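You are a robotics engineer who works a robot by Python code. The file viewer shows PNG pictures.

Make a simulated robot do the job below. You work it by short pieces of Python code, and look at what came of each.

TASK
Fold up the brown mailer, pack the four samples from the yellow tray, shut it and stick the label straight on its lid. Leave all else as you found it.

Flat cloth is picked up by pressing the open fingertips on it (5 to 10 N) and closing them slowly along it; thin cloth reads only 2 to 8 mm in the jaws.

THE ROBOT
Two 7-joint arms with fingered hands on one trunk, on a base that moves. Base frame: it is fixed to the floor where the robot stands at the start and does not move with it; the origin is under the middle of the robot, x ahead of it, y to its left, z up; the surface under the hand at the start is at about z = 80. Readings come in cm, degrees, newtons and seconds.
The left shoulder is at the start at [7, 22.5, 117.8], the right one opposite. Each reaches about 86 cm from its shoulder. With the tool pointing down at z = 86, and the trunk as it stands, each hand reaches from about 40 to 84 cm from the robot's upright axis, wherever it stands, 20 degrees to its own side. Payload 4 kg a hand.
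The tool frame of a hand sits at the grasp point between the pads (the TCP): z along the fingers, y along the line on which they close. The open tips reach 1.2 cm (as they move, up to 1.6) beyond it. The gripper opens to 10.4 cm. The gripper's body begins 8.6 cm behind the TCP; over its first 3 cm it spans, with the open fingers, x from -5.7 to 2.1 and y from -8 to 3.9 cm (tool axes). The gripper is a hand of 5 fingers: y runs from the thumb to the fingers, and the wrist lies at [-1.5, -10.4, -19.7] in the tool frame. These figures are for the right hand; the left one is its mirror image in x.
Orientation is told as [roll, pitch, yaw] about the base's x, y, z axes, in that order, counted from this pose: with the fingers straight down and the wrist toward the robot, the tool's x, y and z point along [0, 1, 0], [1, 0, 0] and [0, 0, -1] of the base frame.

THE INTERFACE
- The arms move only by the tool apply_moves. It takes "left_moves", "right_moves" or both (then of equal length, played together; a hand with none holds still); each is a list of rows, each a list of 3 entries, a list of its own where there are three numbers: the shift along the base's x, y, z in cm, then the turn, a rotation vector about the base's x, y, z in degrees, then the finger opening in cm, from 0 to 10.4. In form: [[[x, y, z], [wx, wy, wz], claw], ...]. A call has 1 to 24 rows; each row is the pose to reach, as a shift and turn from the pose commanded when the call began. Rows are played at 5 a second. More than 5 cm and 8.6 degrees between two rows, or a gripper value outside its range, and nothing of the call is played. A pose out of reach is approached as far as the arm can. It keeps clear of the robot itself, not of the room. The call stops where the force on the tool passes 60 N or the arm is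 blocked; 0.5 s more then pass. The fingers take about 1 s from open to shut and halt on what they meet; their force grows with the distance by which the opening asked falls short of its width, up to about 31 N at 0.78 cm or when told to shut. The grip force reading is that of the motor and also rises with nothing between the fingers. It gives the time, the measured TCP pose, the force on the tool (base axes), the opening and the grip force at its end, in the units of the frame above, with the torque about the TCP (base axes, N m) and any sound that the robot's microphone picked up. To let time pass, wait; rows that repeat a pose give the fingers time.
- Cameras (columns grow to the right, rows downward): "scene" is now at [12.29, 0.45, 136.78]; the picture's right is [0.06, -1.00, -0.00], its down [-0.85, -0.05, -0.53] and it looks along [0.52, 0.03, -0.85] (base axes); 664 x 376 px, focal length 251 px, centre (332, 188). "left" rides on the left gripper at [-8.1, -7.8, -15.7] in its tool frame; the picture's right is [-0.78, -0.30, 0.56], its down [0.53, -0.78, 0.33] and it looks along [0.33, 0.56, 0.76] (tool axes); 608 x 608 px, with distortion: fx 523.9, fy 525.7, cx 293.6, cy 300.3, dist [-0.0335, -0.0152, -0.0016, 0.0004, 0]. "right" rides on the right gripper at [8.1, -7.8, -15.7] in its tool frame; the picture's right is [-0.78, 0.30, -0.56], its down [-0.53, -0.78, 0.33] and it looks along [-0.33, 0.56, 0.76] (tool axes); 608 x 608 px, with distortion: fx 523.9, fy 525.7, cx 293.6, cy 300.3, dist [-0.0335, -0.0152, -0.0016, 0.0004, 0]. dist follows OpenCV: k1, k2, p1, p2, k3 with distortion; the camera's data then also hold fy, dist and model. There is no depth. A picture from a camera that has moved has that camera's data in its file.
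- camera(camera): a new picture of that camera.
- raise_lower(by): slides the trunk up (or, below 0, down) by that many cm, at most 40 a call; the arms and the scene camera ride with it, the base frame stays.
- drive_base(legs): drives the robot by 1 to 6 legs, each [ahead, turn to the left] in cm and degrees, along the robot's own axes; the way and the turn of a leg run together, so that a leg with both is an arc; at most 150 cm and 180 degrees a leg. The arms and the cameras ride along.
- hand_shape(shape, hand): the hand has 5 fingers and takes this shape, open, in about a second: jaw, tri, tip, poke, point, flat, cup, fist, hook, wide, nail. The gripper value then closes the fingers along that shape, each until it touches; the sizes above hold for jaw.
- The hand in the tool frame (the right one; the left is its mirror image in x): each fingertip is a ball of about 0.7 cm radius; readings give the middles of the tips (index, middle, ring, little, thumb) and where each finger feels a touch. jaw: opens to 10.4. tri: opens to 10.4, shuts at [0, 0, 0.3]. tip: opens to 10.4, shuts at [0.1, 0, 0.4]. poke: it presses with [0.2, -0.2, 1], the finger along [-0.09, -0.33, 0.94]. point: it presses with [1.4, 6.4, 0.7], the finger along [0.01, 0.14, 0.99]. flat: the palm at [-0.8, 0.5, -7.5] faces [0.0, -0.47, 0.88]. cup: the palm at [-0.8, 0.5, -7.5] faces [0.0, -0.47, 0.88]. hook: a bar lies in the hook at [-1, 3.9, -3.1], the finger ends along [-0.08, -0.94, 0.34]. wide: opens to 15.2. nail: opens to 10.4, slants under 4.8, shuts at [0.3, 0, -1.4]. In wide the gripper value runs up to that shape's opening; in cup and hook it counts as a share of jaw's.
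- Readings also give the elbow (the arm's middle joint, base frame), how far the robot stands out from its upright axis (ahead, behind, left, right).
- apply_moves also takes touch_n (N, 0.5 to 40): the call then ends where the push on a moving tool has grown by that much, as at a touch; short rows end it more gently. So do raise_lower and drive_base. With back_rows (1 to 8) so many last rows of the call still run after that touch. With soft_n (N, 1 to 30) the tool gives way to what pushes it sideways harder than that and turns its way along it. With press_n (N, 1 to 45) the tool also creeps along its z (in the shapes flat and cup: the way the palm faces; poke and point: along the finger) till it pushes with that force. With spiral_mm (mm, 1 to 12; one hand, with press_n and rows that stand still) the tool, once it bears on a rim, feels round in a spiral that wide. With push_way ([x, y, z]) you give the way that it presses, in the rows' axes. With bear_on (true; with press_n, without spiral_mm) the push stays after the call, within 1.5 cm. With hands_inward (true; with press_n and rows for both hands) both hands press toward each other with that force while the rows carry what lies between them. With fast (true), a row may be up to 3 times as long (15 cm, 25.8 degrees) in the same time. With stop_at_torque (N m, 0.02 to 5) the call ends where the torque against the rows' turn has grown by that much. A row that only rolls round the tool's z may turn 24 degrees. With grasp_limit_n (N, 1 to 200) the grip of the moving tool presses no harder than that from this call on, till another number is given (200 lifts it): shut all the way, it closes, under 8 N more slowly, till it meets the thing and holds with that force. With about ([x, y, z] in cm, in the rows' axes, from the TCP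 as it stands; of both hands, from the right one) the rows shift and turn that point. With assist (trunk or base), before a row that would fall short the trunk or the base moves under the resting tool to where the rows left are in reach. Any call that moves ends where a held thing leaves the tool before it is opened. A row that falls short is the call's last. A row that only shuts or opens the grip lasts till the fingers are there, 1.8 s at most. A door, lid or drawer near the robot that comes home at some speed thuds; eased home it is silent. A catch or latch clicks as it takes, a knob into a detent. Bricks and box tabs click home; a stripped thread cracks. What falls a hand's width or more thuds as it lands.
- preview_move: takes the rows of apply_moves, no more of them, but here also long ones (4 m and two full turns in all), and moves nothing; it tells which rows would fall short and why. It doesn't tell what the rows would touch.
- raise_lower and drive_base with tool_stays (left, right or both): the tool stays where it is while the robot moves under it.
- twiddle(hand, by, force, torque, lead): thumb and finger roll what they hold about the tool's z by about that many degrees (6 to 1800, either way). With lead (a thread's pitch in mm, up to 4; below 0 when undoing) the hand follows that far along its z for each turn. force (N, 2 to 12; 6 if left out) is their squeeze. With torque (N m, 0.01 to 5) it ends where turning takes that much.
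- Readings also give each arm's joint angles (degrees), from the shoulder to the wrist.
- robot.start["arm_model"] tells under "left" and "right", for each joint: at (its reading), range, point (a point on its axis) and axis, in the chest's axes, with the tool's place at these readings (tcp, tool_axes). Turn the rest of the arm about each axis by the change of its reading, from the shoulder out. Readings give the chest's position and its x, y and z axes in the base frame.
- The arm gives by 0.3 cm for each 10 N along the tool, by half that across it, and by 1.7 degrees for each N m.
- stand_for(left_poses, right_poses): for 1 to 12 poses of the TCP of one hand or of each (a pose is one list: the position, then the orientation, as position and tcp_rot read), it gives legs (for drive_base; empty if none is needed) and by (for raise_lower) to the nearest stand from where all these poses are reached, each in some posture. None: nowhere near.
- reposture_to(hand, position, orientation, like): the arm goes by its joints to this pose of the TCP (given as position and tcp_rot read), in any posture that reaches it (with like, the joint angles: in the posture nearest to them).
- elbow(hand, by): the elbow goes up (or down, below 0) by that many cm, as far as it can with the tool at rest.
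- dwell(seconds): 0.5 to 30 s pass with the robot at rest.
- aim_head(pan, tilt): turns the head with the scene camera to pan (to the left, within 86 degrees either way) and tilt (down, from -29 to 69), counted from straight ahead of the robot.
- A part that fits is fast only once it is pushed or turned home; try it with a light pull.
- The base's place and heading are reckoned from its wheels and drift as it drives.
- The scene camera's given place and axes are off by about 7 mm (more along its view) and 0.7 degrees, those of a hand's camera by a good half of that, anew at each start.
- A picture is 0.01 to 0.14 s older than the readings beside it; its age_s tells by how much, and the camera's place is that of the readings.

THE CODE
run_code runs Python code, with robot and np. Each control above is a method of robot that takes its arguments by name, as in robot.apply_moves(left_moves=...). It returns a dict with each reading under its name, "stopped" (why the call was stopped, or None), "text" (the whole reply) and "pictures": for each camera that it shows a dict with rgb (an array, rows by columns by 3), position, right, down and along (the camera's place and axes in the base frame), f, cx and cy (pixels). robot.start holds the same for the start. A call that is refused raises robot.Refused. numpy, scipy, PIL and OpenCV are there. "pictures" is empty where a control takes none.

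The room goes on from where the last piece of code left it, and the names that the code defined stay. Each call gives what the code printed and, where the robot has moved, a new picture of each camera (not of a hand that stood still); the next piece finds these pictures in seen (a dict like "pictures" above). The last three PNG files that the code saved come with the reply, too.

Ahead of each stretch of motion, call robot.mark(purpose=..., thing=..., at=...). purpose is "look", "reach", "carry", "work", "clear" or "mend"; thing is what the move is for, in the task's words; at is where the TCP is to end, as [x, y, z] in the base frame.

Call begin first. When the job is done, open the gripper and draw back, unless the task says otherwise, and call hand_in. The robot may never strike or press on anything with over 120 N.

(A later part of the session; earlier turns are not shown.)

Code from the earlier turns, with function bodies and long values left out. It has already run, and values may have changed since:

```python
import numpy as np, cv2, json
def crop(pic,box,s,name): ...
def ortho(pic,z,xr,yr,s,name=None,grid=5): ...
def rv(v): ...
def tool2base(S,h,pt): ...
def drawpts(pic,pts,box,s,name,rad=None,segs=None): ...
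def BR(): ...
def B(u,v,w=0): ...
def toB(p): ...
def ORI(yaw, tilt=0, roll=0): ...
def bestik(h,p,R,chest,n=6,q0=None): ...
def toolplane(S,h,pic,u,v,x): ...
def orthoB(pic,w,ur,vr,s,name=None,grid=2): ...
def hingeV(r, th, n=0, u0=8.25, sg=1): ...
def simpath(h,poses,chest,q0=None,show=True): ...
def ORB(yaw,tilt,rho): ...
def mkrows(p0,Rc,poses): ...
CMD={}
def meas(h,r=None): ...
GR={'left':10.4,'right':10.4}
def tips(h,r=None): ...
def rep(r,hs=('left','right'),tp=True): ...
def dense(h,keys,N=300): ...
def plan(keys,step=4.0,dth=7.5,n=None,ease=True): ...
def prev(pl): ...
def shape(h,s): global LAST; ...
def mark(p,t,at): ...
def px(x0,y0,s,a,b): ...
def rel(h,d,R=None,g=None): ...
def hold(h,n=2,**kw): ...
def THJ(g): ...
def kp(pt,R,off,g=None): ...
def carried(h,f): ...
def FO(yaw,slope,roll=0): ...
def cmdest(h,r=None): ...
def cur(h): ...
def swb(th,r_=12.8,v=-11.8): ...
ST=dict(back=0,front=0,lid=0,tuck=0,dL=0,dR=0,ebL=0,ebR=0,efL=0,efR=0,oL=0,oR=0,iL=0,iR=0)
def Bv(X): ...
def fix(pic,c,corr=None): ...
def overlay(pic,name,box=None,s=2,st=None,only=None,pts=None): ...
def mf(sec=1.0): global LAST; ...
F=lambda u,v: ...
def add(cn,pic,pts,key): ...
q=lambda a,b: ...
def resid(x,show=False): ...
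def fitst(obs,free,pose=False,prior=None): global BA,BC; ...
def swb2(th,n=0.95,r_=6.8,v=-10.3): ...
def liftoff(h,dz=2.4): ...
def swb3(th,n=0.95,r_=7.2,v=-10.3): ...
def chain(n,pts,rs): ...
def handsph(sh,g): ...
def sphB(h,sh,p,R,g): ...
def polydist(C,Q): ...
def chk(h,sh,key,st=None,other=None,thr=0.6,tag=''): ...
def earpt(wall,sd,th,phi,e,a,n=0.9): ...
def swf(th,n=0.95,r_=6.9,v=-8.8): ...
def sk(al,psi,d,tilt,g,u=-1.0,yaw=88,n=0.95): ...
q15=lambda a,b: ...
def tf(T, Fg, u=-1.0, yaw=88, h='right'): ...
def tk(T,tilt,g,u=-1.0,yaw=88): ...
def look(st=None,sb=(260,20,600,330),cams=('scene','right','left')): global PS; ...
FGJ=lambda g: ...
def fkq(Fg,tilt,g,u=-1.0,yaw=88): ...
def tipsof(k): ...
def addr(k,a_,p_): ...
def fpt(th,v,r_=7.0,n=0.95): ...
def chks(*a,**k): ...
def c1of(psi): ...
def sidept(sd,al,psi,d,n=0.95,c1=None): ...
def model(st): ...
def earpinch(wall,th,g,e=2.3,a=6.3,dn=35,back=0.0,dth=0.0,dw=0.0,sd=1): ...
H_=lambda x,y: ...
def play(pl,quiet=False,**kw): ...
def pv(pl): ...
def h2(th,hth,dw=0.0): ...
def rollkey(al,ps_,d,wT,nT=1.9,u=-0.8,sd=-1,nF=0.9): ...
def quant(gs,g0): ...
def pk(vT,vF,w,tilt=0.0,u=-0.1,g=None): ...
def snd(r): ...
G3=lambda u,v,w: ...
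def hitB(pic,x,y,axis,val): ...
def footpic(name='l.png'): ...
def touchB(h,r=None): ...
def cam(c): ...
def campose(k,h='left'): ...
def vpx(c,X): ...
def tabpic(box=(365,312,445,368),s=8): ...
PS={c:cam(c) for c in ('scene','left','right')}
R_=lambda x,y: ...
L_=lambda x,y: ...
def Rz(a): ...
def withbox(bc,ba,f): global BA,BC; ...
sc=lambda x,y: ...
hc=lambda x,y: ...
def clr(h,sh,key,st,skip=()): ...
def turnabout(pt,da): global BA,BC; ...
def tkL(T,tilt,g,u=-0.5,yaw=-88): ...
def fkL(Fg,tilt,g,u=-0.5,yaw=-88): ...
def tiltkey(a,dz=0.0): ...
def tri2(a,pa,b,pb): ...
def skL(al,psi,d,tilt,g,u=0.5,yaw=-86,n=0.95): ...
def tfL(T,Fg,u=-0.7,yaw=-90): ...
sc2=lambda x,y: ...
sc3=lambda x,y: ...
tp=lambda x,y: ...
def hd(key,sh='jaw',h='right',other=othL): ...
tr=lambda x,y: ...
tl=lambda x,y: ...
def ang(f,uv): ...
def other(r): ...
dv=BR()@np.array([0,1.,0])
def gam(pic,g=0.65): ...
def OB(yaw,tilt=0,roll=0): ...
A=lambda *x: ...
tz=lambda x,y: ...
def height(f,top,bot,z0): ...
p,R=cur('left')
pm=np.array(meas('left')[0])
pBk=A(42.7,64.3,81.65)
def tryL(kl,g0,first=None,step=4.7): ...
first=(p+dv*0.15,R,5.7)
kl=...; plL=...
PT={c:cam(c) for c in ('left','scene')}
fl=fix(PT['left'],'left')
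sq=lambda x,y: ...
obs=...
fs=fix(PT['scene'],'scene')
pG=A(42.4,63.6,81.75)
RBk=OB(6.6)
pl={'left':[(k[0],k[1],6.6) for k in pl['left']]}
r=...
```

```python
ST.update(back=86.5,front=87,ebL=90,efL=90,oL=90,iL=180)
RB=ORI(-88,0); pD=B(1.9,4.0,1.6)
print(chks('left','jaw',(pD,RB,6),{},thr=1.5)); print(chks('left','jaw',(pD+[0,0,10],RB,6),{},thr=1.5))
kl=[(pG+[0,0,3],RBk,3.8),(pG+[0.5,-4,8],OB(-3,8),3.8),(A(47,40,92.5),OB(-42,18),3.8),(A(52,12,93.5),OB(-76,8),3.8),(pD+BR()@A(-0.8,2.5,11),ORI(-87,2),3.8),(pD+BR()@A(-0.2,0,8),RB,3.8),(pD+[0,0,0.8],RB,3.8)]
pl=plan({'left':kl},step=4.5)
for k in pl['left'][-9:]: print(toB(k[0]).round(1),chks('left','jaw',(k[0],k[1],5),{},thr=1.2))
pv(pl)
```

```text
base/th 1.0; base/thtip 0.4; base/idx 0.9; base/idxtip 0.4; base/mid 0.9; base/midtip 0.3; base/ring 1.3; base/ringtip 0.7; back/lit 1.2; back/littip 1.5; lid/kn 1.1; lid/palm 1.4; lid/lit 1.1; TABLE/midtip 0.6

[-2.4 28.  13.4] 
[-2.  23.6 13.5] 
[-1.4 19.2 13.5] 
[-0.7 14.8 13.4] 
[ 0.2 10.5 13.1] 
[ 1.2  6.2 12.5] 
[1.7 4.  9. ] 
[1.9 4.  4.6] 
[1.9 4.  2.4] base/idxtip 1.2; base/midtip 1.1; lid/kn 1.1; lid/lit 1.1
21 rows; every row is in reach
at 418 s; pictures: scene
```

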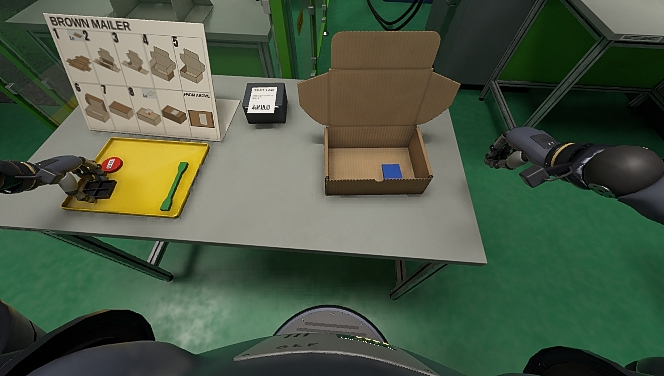

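```python
mark('carry','black ribbed sample',pD)
r=play(pl); other(r)
if not r['stopped']:
    r=play({'left':[(pD+[0,0,z],RB,3.8) for z in (0.4,0.1,-0.15,-0.4)]},touch_n=2.0); print(r['left_position'],touchB('left'))
```

```text
t 422.9 stopped: None | chest [-0.02, -0.05, 119.1]
  left tcpB [2.24 3.97 2.43] rot [0.1, -0.1, -82.7] F [-0.1, 0.1, -0.8] T [-0.04, -0.03, -0.02] w 4.53 14.4 q [81.3, 14.3, -107.8, 67.2, -62.6, 37.9, 134.2] elb [38.85, 29.16, 113.39]
     tipsB [[1.86, 0.9, 2.09], [3.4, 0.93, 2.06], [5.03, 1.12, 2.45], [6.67, 1.46, 3.58], [2.24, 7.08, 2.08]]
  > left_touch: [[-0.59, 2.57, 0.4], [1.16, 2.59, 0.39], [2.73, 2.5, 0.3], -, [0.09, -2.57, 0.25]]
  > left joints allow a turn about the tool's z of: [50.0, -20.0]
OTHER: []
t 424.2 stopped: stopped in row 4 (left hand): the force on the tool changed by as much as was asked; the commanded pose now lies on the row's line, as far along as the tool got | chest [-0.03, -0.05, 119.1]
  left tcpB [1.81 3.79 1.66] rot [0.1, -0.2, -82.7] F [0.5, -0.1, 0.4] T [-0.03, -0.01, 0.0] w 4.52 14.0 q [80.7, 14.4, -108.3, 67.8, -63.1, 36.9, 134.4] elb [39.06, 28.92, 113.24]
     tipsB [[1.44, 0.72, 1.33], [3.01, 0.89, 1.3], [4.61, 0.97, 1.8], [6.24, 1.28, 2.82], [1.61, 6.85, 1.36]]
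  > left_touch: [[-0.53, 2.59, 0.46], [1.07, 2.53, 0.34], [2.72, 2.39, 0.14], -, [0.02, -2.52, 0.37]]
  > left joints allow a turn about the tool's z of: [50.0, -20.0]
  > stopped in row 4 (left hand): the force on the tool changed by as much as was asked; the commanded pose now lies on the row's line, as far along as the tool got
[56.89, -4.19, 81.66] [[1.37, 1.18, 1.21], [2.97, 1.3, 1.33], [4.61, 1.49, 1.53], None, [1.74, 6.31, 1.28]]
at 424 s; pictures: scene, left
```

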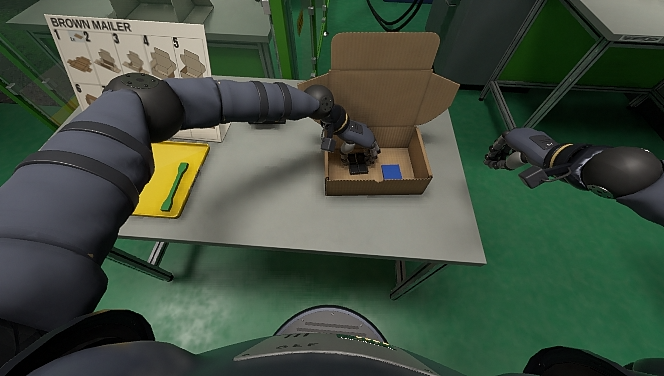

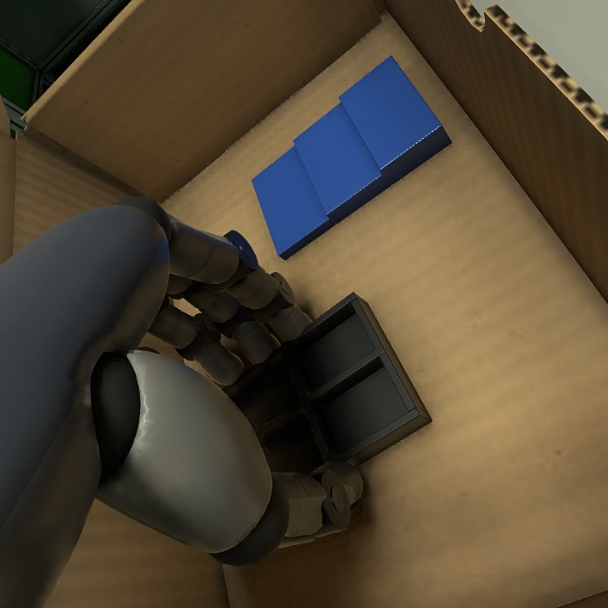

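```python
CMD.pop('left',None); p,R=cur('left'); pm=np.array(meas('left')[0])
pDs=A(50.6,64.6,81.7); RDs=OB(-28)
first=(p,R,5.9)
kl=[(pm+[-0.1,0,3],R,5.9),(pm+BR()@A(-0.8,0.8,9.8),R,5.9),(A(53,16,93.5),OB(-74,6),6.0),(A(51,45,92),OB(-48,8),6.5),(pDs+[0,-3,7.5],OB(-31,3),7.0),(pDs+[0,0,5],RDs,7.0)]
plL,ok=tryL(kl,5.9,first)
if ok:
    mark('clear','black ribbed sample',kl[1][0])
    r=play({'left':plL['left'][:1]},quiet=True)
    mark('reach','red sample disc',pDs)
    r=play({'left':plL['left'][1:]}); other(r)
    PT={c:cam(c) for c in ('left','scene')}
    _=shape('left','tri')
    fl=fix(PT['left'],'left'); _=ortho(fl,81.6,(40,62),(52,74),36,'o.png',1); crop(PT['scene'],(290,110,450,210),6,'t.png')
```

```text
19 rows; every row is in reach
t 429.5 stopped: None | chest [-0.06, -0.0, 119.4]
  left tcpB [ 1.84 72.62  6.87] rot [-0.2, -0.1, -28.3] F [0.3, -0.5, -0.9] T [0.0, -0.01, 0.0] w 7.06 0.0 q [76.2, 72.9, -101.1, 43.0, -35.7, 57.0, 101.9] elb [18.24, 53.54, 116.16]
     tipsB [[5.13, 69.76, 6.52], [5.93, 71.21, 6.45], [6.81, 72.64, 6.82], [7.95, 73.73, 8.18], [-1.73, 74.98, 6.57]]
  > left joints allow a turn about the tool's z of: [10.0, -30.0]
OTHER: []
left tri [[-0.75, 5.51, 0.43], [0.9, 5.94, 0.42], [2.51, -0.73, -5.04], [3.75, -0.91, -5.68], [-0.12, -5.89, 0.16]] 9.75
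at 431 s; pictures: scene, left, o.png, t.png
```

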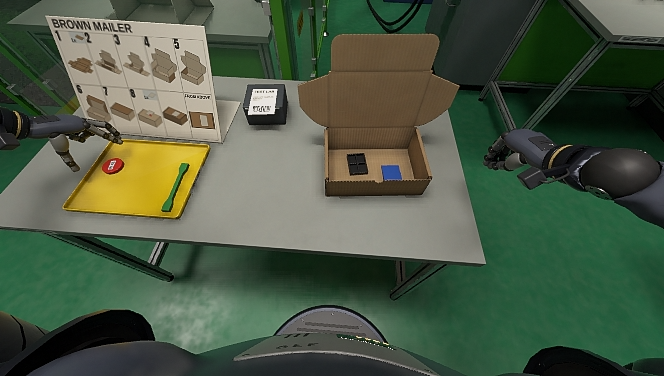

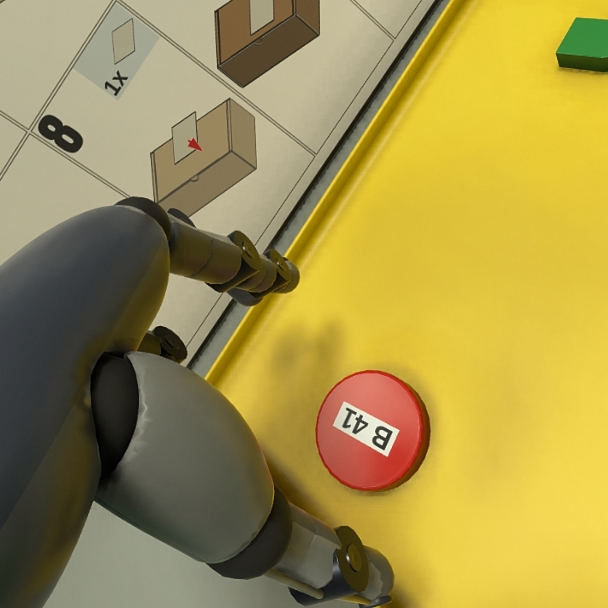

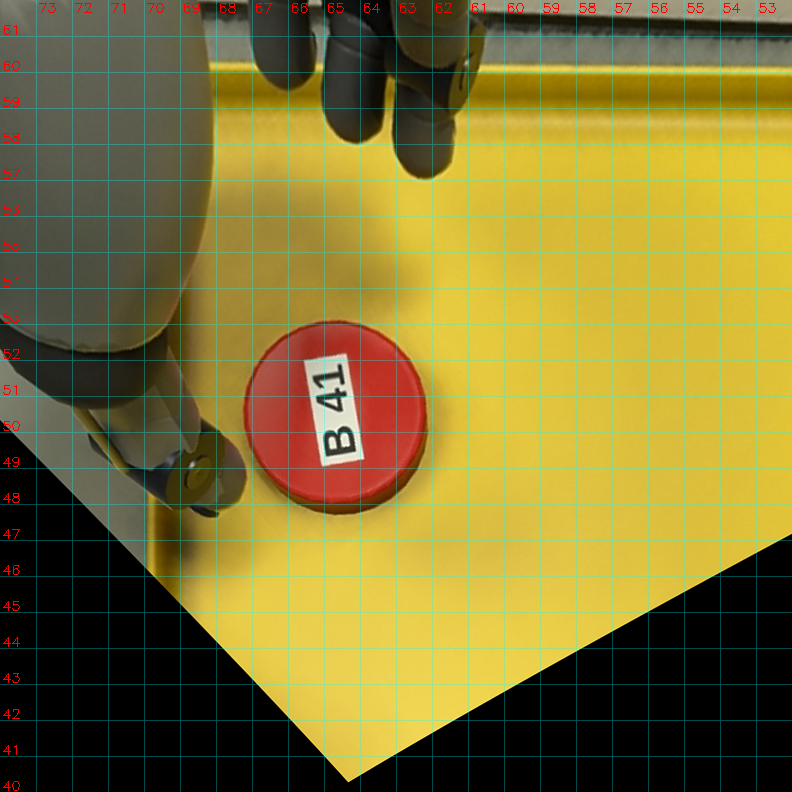

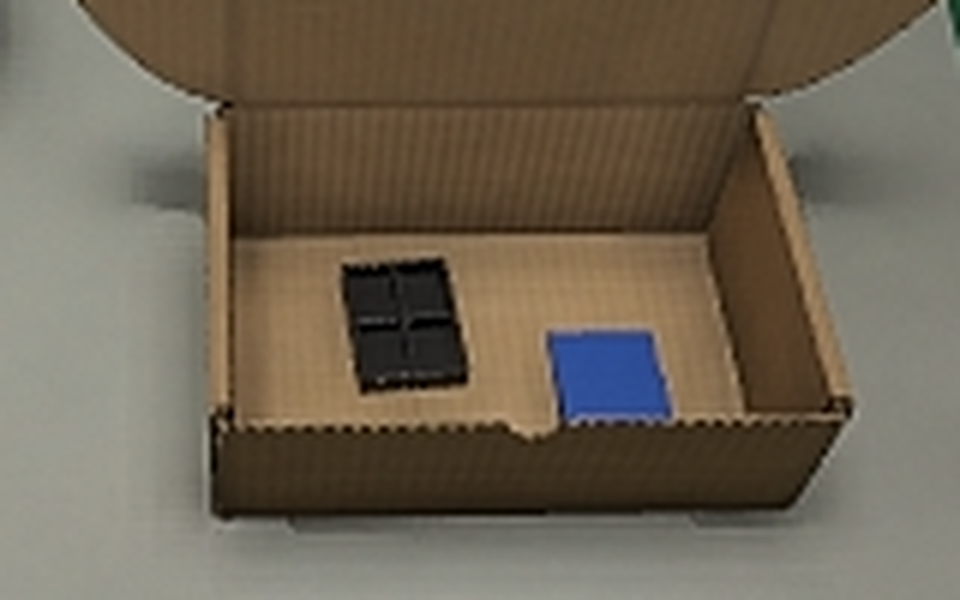

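```python
fs=fix(PT['scene'],'scene'); print('black',[hitB(fs,*sq(*q),2,1.5).tolist() for q in ((341,266),(443,260),(359,383),(466,378))])
pG=A(50.55,64.7,81.75)-RDs[:,0]*0.12
CMD.pop('left',None)
rows=[(pG+[0,0,3.8],RDs,7.0),(pG+[0,0,2.2],RDs,7.0),(pG+[0,0,0.8],RDs,6.6),(pG,RDs,6.6)]
if pv({'left':rows}):
    r=play({'left':rows}); r=play({'left':[(pG,RDs,3.6)]},grasp_limit_n=12); print(touchB('left'))
RB=ORI(-88,0); pD=B(-4.65,5.9,1.6)
kl=[(pG+[0,0,3],RDs,3.6),(pG+[0,-4,8],OB(-33,4),3.6),(A(50,42,92.5),OB(-52,10),3.6),(A(50,14,93.5),OB(-77,5),3.6),(pD+BR()@A(0,2.2,11),ORI(-87,1),3.6),(pD+BR()@A(0,0,8),RB,3.6),(pD+[0,0,0.9],RB,3.6)]
pl=plan({'left':kl},step=4.5)
for k in pl['left'][-5:]: print(toB(k[0]).round(1),chks('left','tri',(k[0],k[1],6),{},thr=1.1))
pv(pl)
```

```text
black [[4.88, 6.85, 1.5], [5.19, 1.85, 1.5], [-2.08, 6.36, 1.5], [-1.87, 1.39, 1.5]]
4 rows; every row is in reach
t 434.0 stopped: None | chest [-0.03, 0.02, 119.4]
  left tcpB [ 1.7  72.88  1.59] rot [-0.2, -0.1, -27.7] F [-0.4, -0.6, 0.2] T [-0.01, 0.04, -0.03] w 6.13 0.0 q [66.6, 67.5, -98.6, 34.4, -27.8, 55.9, 94.6] elb [20.13, 52.36, 113.53]
     tipsB [[4.52, 70.06, 1.2], [5.47, 71.57, 1.25], [2.54, 75.42, 7.13], [2.93, 76.41, 7.82], [-1.21, 74.78, 1.35]]
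  > left joints allow a turn about the tool's z of: [10.0, -30.0]
t 435.1 stopped: None | chest [-0.04, 0.01, 119.4]
  left tcpB [ 1.7  72.88  1.55] rot [-0.1, -0.1, -27.7] F [-0.1, 0.8, 0.3] T [-0.01, 0.02, 0.0] w 4.66 11.5 q [66.5, 67.5, -98.6, 34.4, -27.8, 55.9, 94.6] elb [19.99, 52.01, 113.49]
     tipsB [[3.89, 70.38, 1.14], [4.87, 71.92, 1.2], [2.54, 75.42, 7.54], [3.12, 76.27, 8.09], [-0.74, 74.36, 1.32]]
  > left_mean force: [0.04, 0.06, 0.12]
  > left_touch: [[-0.73, 2.58, 0.4], [0.76, 2.74, 0.32], -, -, [0.0, -2.4, 0.29]]
  > right_mean force: [-0.03, 0.09, 0.38]
  > left joints allow a turn about the tool's z of: [10.0, -30.0]
[[3.47, 70.86, 1.16], [4.42, 72.03, 1.23], None, None, [-0.31, 74.19, 1.26]]
[-4.3 12.2 13.1] 
[-4.7  7.9 12.5] 
[-4.6  5.9  9. ] 
[-4.6  5.9  4.7] 
[-4.6  5.9  2.5] 
20 rows; every row is in reach
at 435 s; pictures: scene, left
```

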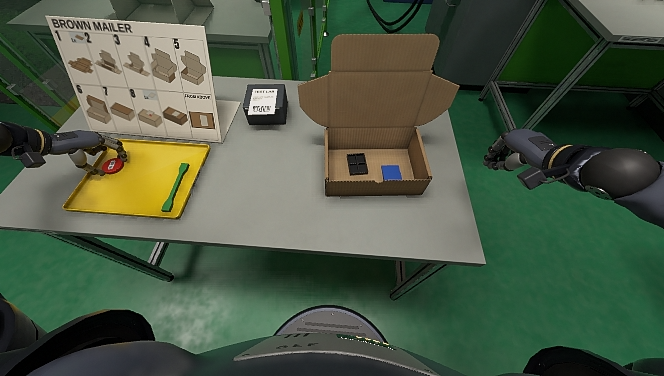

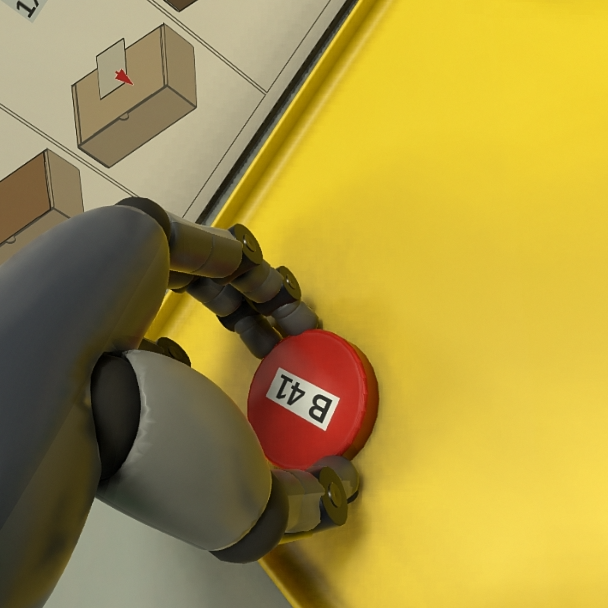

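```python
pD=B(-4.8,6.3,1.4)
kl=[(pG+[0,0,3],RDs,3.6),(pG+[0,-4,8],OB(-33,4),3.6),(A(50,42,92.5),OB(-52,10),3.6),(A(50,14,93.5),OB(-77,5),3.6),(pD+BR()@A(0.2,1.6,11.2),ORI(-87,1),3.6),(pD+BR()@A(0.1,-0.1,8),RB,3.6),(pD+[0,0,1.7],RB,3.6)]
pl=plan({'left':kl},step=4.3)
if pv(pl):
    mark('carry','red sample disc',pD)
    r=play(pl); other(r)
    if not r['stopped']:
        r=play({'left':[(pD+[0,0,z],RB,3.6) for z in (1.1,0.6,0.25,0,-0.3)]},touch_n=2.0); print(r['left_position'],touchB('left'))
```

```text
20 rows; every row is in reach
t 439.7 stopped: None | chest [-0.07, -0.01, 119.06]
  left tcpB [-4.8   6.47  3.47] rot [0.1, -0.1, -82.7] F [0.4, -0.3, -0.8] T [-0.03, 0.0, 0.02] w 4.52 12.0 q [86.8, 22.9, -114.4, 90.0, -75.8, 29.3, 153.2] elb [38.41, 33.54, 116.43]
     tipsB [[-5.58, 3.49, 3.02], [-3.77, 3.32, 3.13], [-2.35, 7.1, 10.09], [-1.12, 7.12, 10.55], [-4.99, 9.32, 3.23]]
  > left_touch: [[-0.71, 2.43, 0.4], [0.8, 2.62, 0.45], -, -, [-0.01, -2.42, 0.31]]
  > left joints allow a turn about the tool's z of: [350.0, -10.0]
OTHER: []
t 441.3 stopped: stopped in row 5 (left hand): the force on the tool changed by as much as was asked; the commanded pose now lies on the row's line, as far along as the tool got | chest [-0.07, -0.01, 119.05]
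  left tcpB [-4.63  6.41  1.6 ] rot [0.1, 0.4, -82.7] F [-0.2, 0.3, 1.0] T [-0.05, 0.02, -0.01] w 4.52 12.1 q [84.8, 21.7, -114.8, 87.7, -76.1, 28.6, 152.0] elb [38.25, 33.17, 115.36]
     tipsB [[-5.4, 3.44, 1.13], [-3.6, 3.27, 1.23], [-2.18, 6.98, 8.23], [-0.94, 7.0, 8.68], [-4.75, 9.41, 1.29]]
  > left_touch: [[-0.7, 2.52, 0.39], [0.82, 2.61, 0.36], -, -, [0.01, -2.37, 0.34]]
  > left joints allow a turn about the tool's z of: [350.0, 0.0]
  > stopped in row 5 (left hand): the force on the tool changed by as much as was asked; the commanded pose now lies on the row's line, as far along as the tool got
[50.24, -2.17, 81.6] [[-5.24, 3.87, 1.19], [-3.72, 3.84, 1.22], None, None, [-4.7, 8.78, 1.28]]
at 441 s; pictures: scene, left
```

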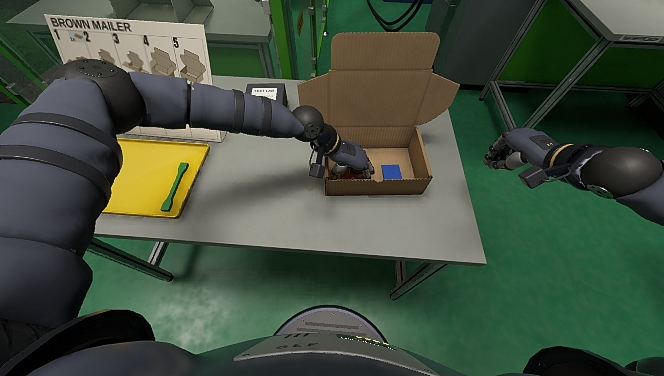

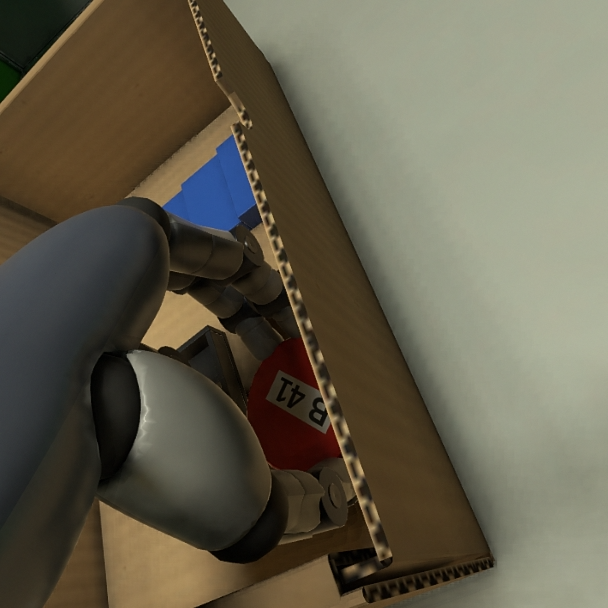

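```python
CMD.pop('left',None); p,R=cur('left'); pm=np.array(meas('left')[0])
pBr=A(45.6,44.45,81.6); RBr=OB(-87)
first=(p-dv*0.1,R,5.6)
kl=[(pm+[0,-0.2,3],R,5.6),(pm+BR()@A(0,0.3,9.8),R,5.6),(A(48.5,16,93),OB(-84,2),4.5),(pBr+[0.5,-6,8.5],OB(-86,1),3.2),(pBr+[0,0,4.5],RBr,3.2)]
plL,ok=tryL(kl,5.6,first)
if ok:
    mark('clear','red sample disc',kl[1][0])
    r=play({'left':plL['left'][:1]},quiet=True)
    mark('reach','green sample bar',pBr)
    r=play({'left':plL['left'][1:]}); other(r)
    PT={c:cam(c) for c in ('left','scene')}
    fl=fix(PT['left'],'left'); _=ortho(fl,81.2,(34,58),(36,54),36,'o.png',1); crop(PT['scene'],(290,110,450,210),6,'t.png')
```

```text
15 rows; every row is in reach
t 445.4 stopped: None | chest [0.07, 0.0, 119.06]
  left tcpB [-5.15 53.12  5.8 ] rot [0.0, -0.4, -87.1] F [-0.4, -0.4, -0.5] T [-0.02, -0.01, -0.03] w 3.33 0.0 q [82.3, 74.4, -104.7, 76.5, -46.7, 69.8, 79.8] elb [17.5, 53.86, 117.34]
     tipsB [[-6.15, 50.84, 5.38], [-4.32, 50.81, 5.43], [-2.5, 53.75, 11.31], [-1.46, 53.8, 11.98], [-5.06, 55.52, 5.47]]
  > left joints allow a turn about the tool's z of: [280.0, -60.0]
OTHER: []
at 445 s; pictures: scene, left, o.png, t.png
```

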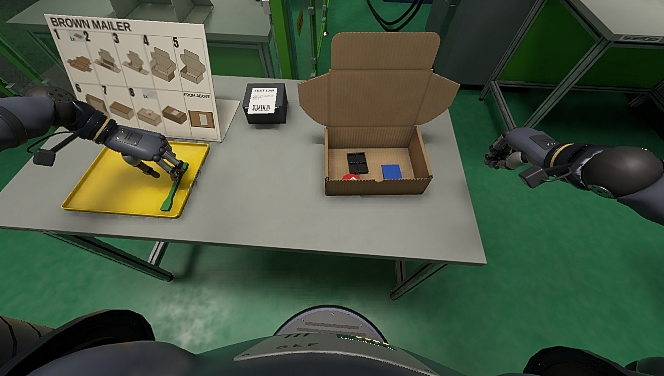

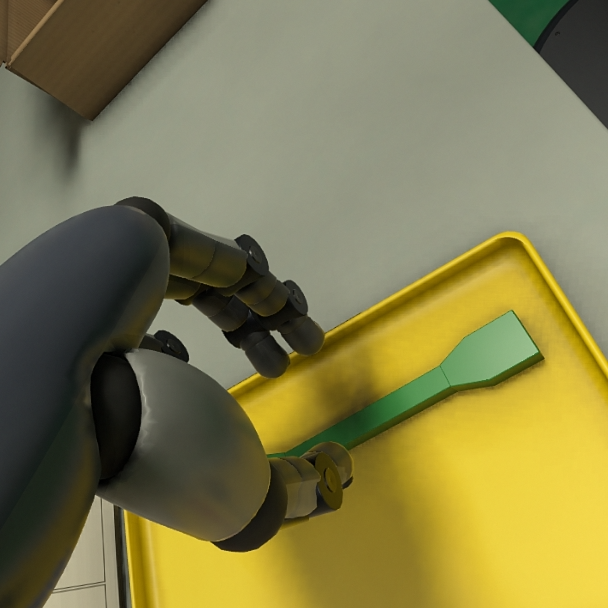

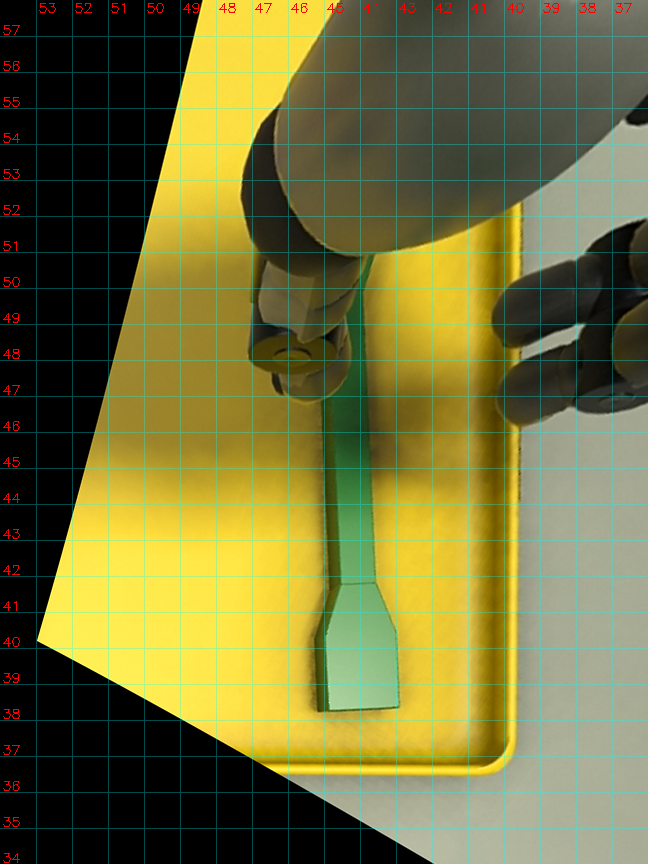

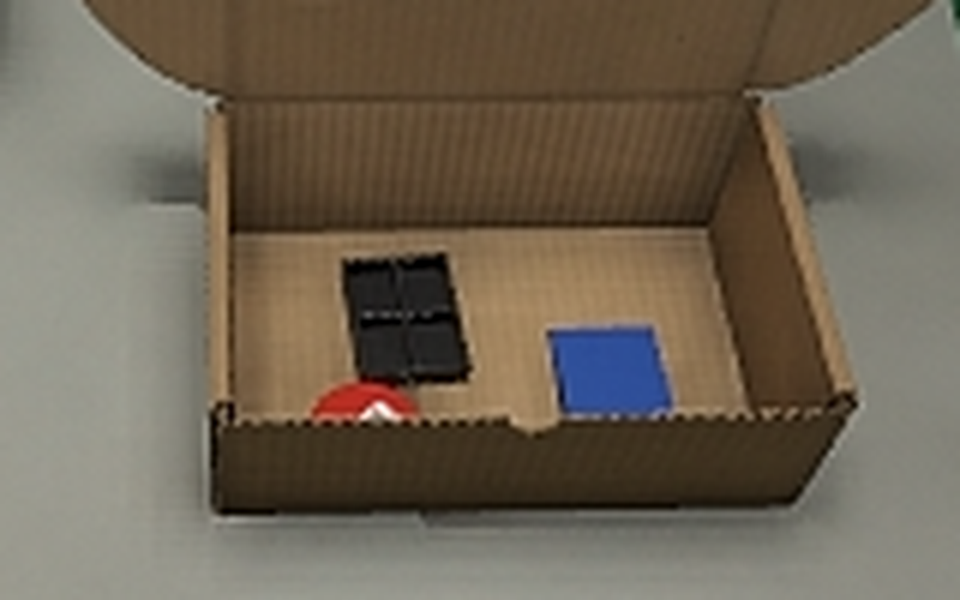

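```python
pG=A(45.7,44.33,81.6); RBr=OB(-87.2)
CMD.pop('left',None)
r=play({'left':[(pG+[0,0,2.8],RBr,2.6),(pG+[0,0,1.3],RBr,2.6),(pG+[0,0,0.6],RBr,2.6)]},quiet=True)
r=play({'left':[(pG+[0,0,z],RBr,2.6) for z in (0.25,0,-0.2,-0.45)]},touch_n=2.0); print(r['left_position'],tips('left').round(2))
CMD.pop('left',None); p,R=cur('left')
r=play({'left':[(p,R,0.0)]*4},grasp_limit_n=12,press_n=2.5); print(r['left_position'])
```

```text
t 447.6 stopped: stopped in row 4 (left hand): the force on the tool changed by as much as was asked; the commanded pose now lies on the row's line, as far along as the tool got | chest [0.06, -0.01, 119.06]
  left tcpB [-4.83 52.99  1.64] rot [-0.4, 0.3, -87.5] F [-0.4, 0.1, 0.3] T [0.05, -0.01, 0.01] w 2.6 0.0 q [76.8, 70.6, -105.2, 71.9, -44.8, 66.7, 75.3] elb [19.33, 53.32, 115.53]
     tipsB [[-5.77, 51.04, 1.28], [-3.99, 50.96, 1.19], [-2.14, 53.53, 7.15], [-1.18, 53.61, 7.81], [-4.75, 55.11, 1.27]]
  > left joints allow a turn about the tool's z of: [270.0, -50.0]
  > stopped in row 4 (left hand): the force on the tool changed by as much as was asked; the commanded pose now lies on the row's line, as far along as the tool got
[45.74, 44.19, 81.64] [[44.99 42.16 81.28]
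 [46.76 42.25 81.19]
 [48.37 44.98 87.15]
 [49.31 45.14 87.81]
 [45.62 46.31 81.27]]
t 450.1 stopped: None | chest [0.04, -0.03, 119.06]
  left tcpB [-4.81 52.95  1.63] rot [-0.4, 0.3, -87.5] F [0.1, 0.1, 3.5] T [-0.02, -0.04, 0.05] w 0.52 12.2 q [76.7, 70.6, -105.2, 71.8, -44.7, 66.7, 75.2] elb [19.33, 53.32, 115.53]
     tipsB [[-5.77, 52.02, 1.26], [-3.96, 51.87, 1.2], [-2.14, 53.37, 8.15], [-1.04, 53.33, 8.65], [-4.79, 54.01, 1.37]]
  > left_mean force: [-0.27, 0.43, 2.97]
  > left_touch: [[-0.95, 0.66, 0.43], [0.93, 0.43, 0.29], -, -, [-0.02, -0.53, 0.45]]
  > right_mean force: [0.12, 0.09, 0.02]
  > left joints allow a turn about the tool's z of: [280.0, -50.0]
[45.76, 44.15, 81.63]
at 450 s; pictures: scene, left
```

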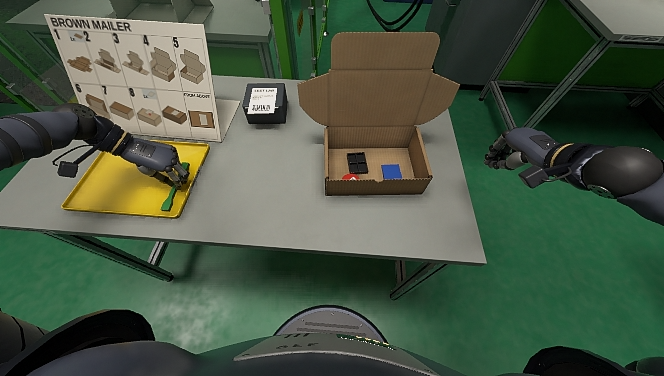

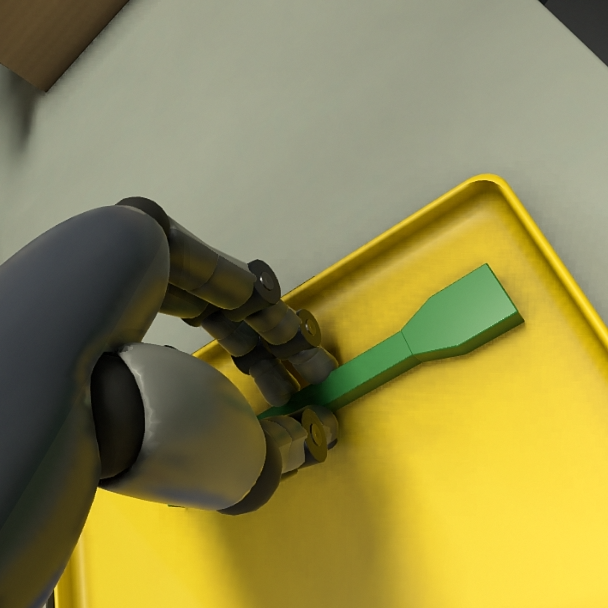

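```python
CMD.pop('left',None); p,R=cur('left')
mark('carry','green sample bar',B(0.2,-0.9,1.5))
r=play({'left':[(p+[0,0,z],R,0.0) for z in (0.6,1.6,3.2,5)]})
PT={c:cam(c) for c in ('left',)}
fl=fix(PT['left'],'left'); pm,Rm=meas('left')[:2]
_=ortho(fl,pm[2]-0.4,(34,54),(38,52),40,'o.png',1); print(pm)
```

```text
t 451.3 stopped: None | chest [0.04, -0.02, 119.06]
  left tcpB [-4.94 52.94  6.6 ] rot [-0.4, 0.3, -87.5] F [0.0, -0.1, 0.3] T [0.03, 0.02, 0.0] w 0.52 12.0 q [82.3, 74.1, -103.1, 76.7, -48.3, 71.2, 81.4] elb [17.49, 53.53, 117.0]
     tipsB [[-5.9, 52.01, 6.23], [-4.09, 51.86, 6.17], [-2.33, 53.22, 13.15], [-1.21, 53.24, 13.59], [-4.92, 54.0, 6.34]]
  > left_touch: [[-0.95, 0.48, 0.4], [0.95, 0.62, 0.4], -, -, [-0.05, -0.47, 0.42]]
  > left joints allow a turn about the tool's z of: [280.0, -60.0]
[45.63 44.13 86.6 ]
at 451 s; pictures: scene, left, o.png
```

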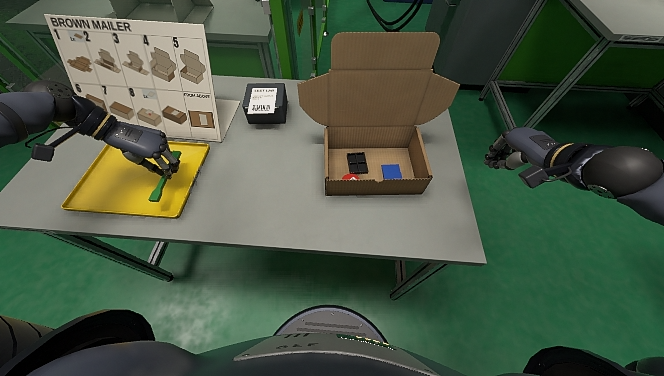

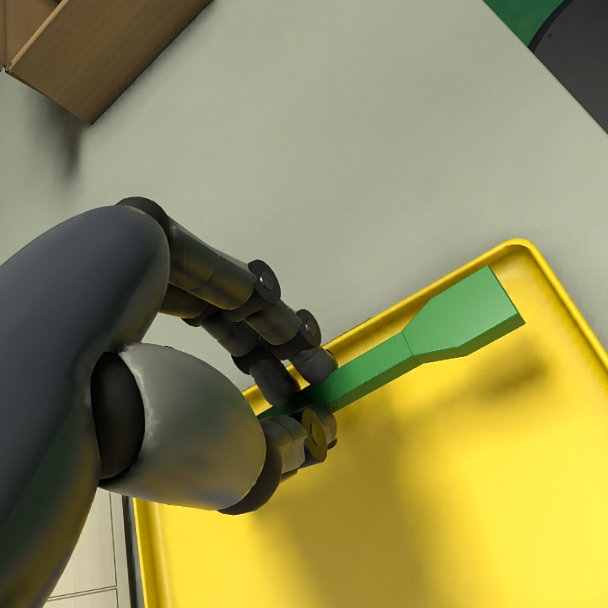

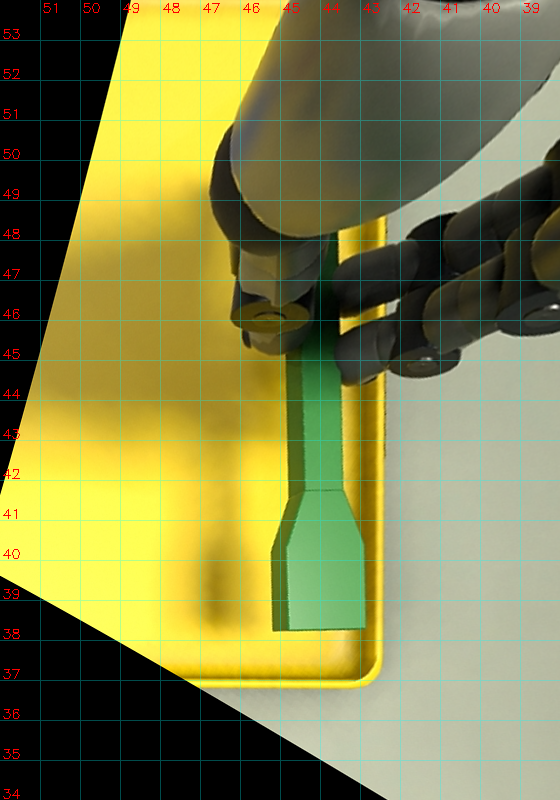

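```python
RB=ORI(-88.5,0); pD=B(0.25,-0.65,1.45)
kl=[(A(47,38,91),OB(-87),0.0),(A(50,18,93.3),OB(-85,2),0.0),(pD+BR()@A(-0.8,4.5,11.3),RB,0.0),(pD+[0,0,9.3],RB,0.0)]
pl=plan({'left':kl},step=4.3)
for k in pl['left'][-5:]: print(toB(k[0]).round(1),chks('left','tri',(k[0],k[1],1),{},thr=1.1))
if pv(pl):
    r=play(pl); other(r)
    look(cams=('left',)); fl=fix(PS['left'],'left'); _=orthoB(fl,0.25,(-11,11),(-14,10),40,'o.png',1)
```

```text
[-1.7 12.7 13.1] 
[-1.2  8.8 13. ] 
[-0.7  4.8 12.8] 
[-0.1  1.1 11.7] 
[ 0.3 -0.7 10.7] 
15 rows; every row is in reach
t 454.9 stopped: None | chest [0.03, 0.02, 119.26]
  left tcpB [ 0.21 -0.51 10.67] rot [0.1, -0.5, -83.0] F [0.0, 0.0, 0.3] T [0.02, -0.03, 0.01] w 0.55 11.7 q [88.5, 12.2, -104.3, 73.8, -67.8, 41.7, 147.8] elb [39.71, 27.32, 117.96]
     tipsB [[-0.67, -1.52, 10.31], [1.08, -1.44, 10.37], [2.74, 0.06, 17.24], [3.85, 0.18, 17.68], [0.15, 0.54, 10.39]]
  > left_touch: [[-0.9, 0.49, 0.3], [0.89, 0.49, 0.3], -, -, [0.04, -0.53, 0.29]]
  > left joints allow a turn about the tool's z of: [60.0, -10.0]
OTHER: []
at 455 s; pictures: scene, left, l.png, o.png
```

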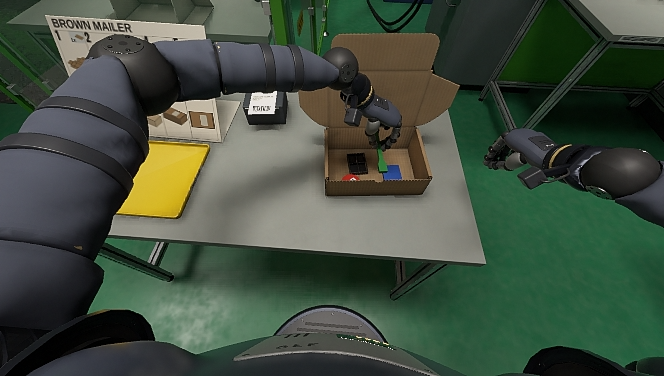

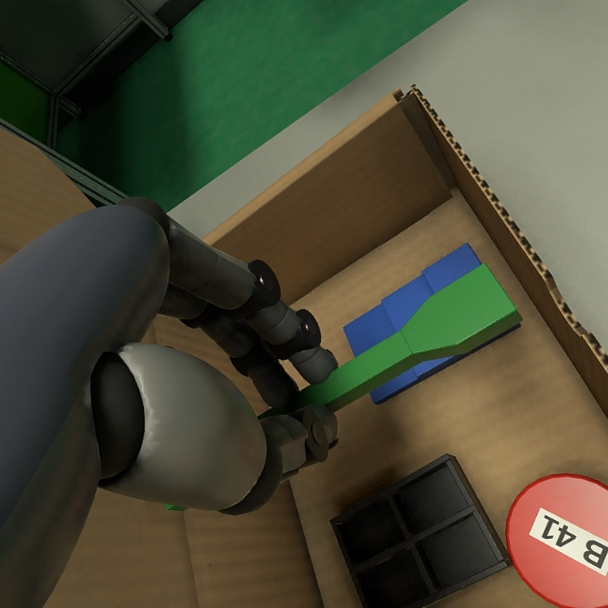

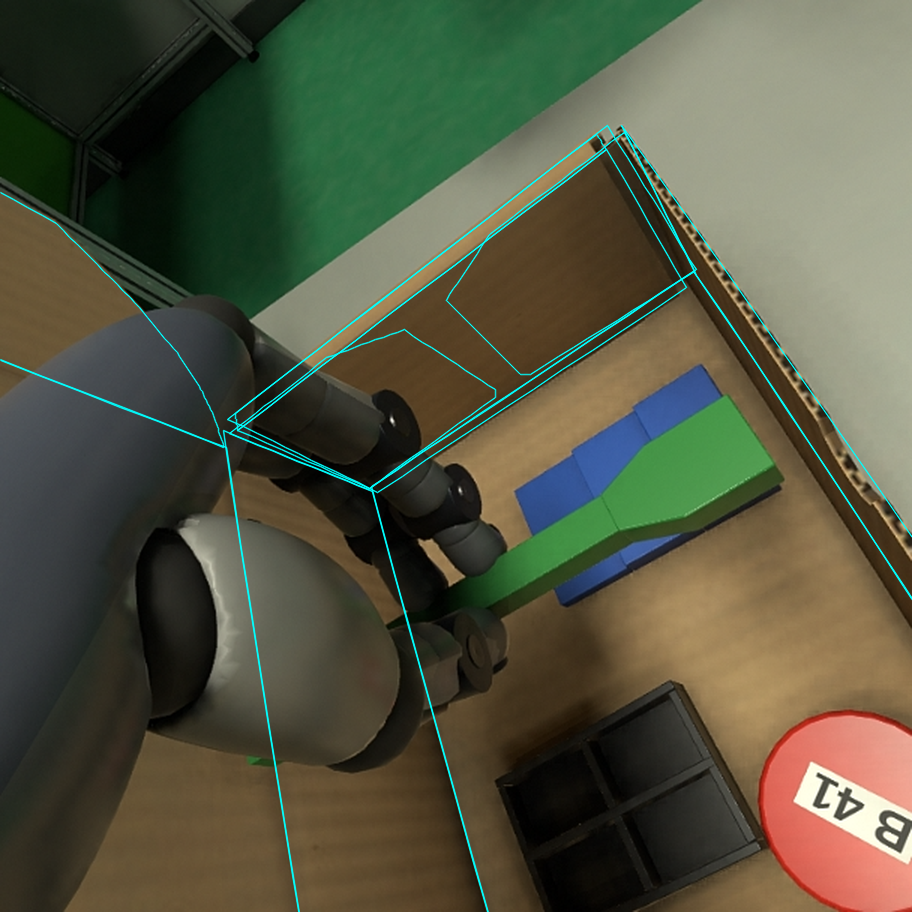

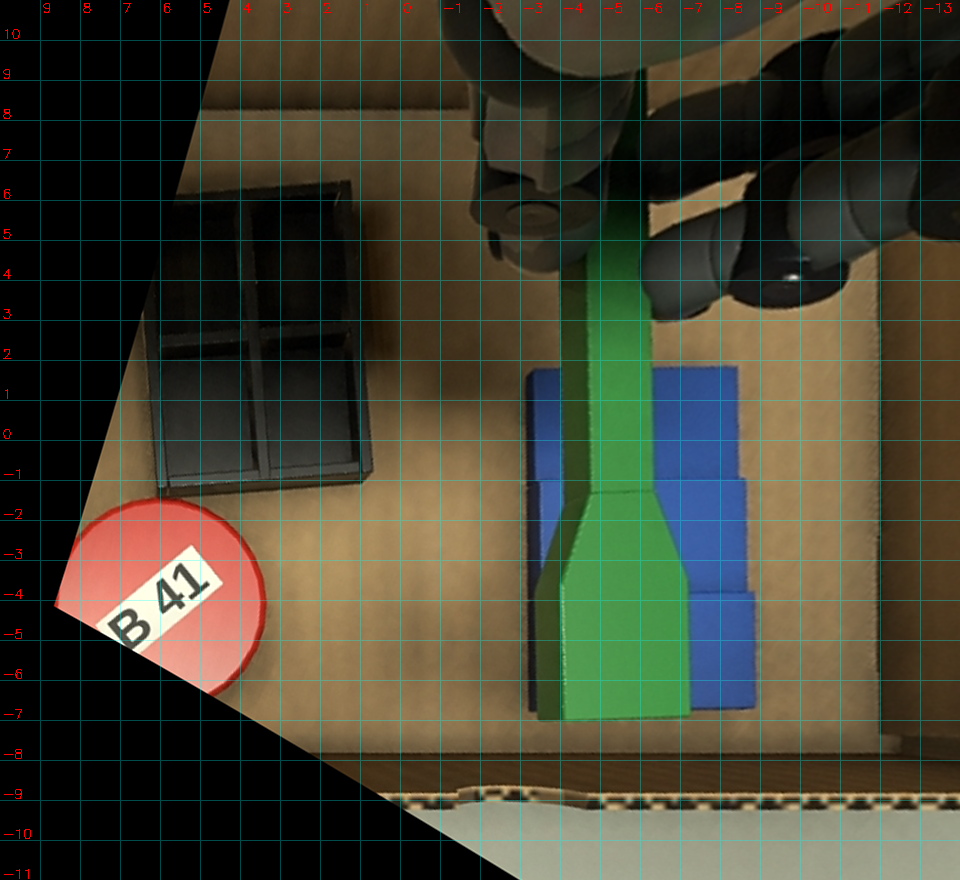

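```python
pD=B(0.33,-0.8,1.45); RB=ORI(-89,0)
pl=plan({'left':[(pD+[0,0,6],RB,0.0),(pD+[0,0,1.4],RB,0.0)]},step=2.6)
if pv(pl):
    r=play(pl); other(r)
    r=play({'left':[(pD+[0,0,z],RB,0.0) for z in (0.9,0.45,0.15,-0.1,-0.35)]},touch_n=2.0); print(r['left_position'],touchB('left'))
```

```text
5 rows; every row is in reach
t 456.8 stopped: None | chest [0.04, 0.01, 119.26]
  left tcpB [ 0.32 -0.8   2.57] rot [0.1, -0.5, -83.5] F [0.3, -0.7, 0.3] T [0.01, 0.02, -0.03] w 0.57 11.7 q [79.5, 8.9, -105.4, 66.0, -68.8, 37.9, 140.6] elb [39.36, 25.42, 112.68]
     tipsB [[-0.59, -1.73, 2.21], [1.18, -1.74, 2.27], [2.85, -0.25, 9.14], [3.96, -0.15, 9.58], [0.27, 0.25, 2.29]]
  > left_touch: [[-0.88, 0.47, 0.45], [1.01, 0.55, 0.34], -, -, [-0.05, -0.49, 0.25]]
  > left joints allow a turn about the tool's z of: [40.0, -10.0]
OTHER: []
t 458.6 stopped: stopped in row 5 (left hand): the force on the tool changed by as much as was asked; the commanded pose now lies on the row's line, as far along as the tool got | chest [0.02, 0.01, 119.25]
  left tcpB [ 0.41 -0.77  1.36] rot [0.1, 0.0, -83.4] F [-0.5, 0.8, 0.5] T [0.04, 0.0, 0.0] w 0.58 12.3 q [78.4, 8.3, -105.6, 64.4, -68.8, 37.9, 139.5] elb [39.25, 25.21, 112.06]
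     tipsB [[-0.5, -1.69, 0.99], [1.27, -1.7, 1.05], [2.94, -0.27, 7.93], [4.06, -0.17, 8.38], [0.36, 0.29, 1.09]]
  > left_touch: [[-0.84, 0.53, 0.37], [0.93, 0.42, 0.22], -, -, [0.01, -0.51, 0.39]]
  > left joints allow a turn about the tool's z of: [40.0, -10.0]
  > stopped in row 5 (left hand): the force on the tool changed by as much as was asked; the commanded pose now lies on the row's line, as far along as the tool got
[55.92, -8.86, 81.36] [[-0.42, -1.32, 0.99], [1.35, -1.17, 1.14], None, None, [0.41, -0.26, 0.97]]
at 459 s; pictures: scene, left
```

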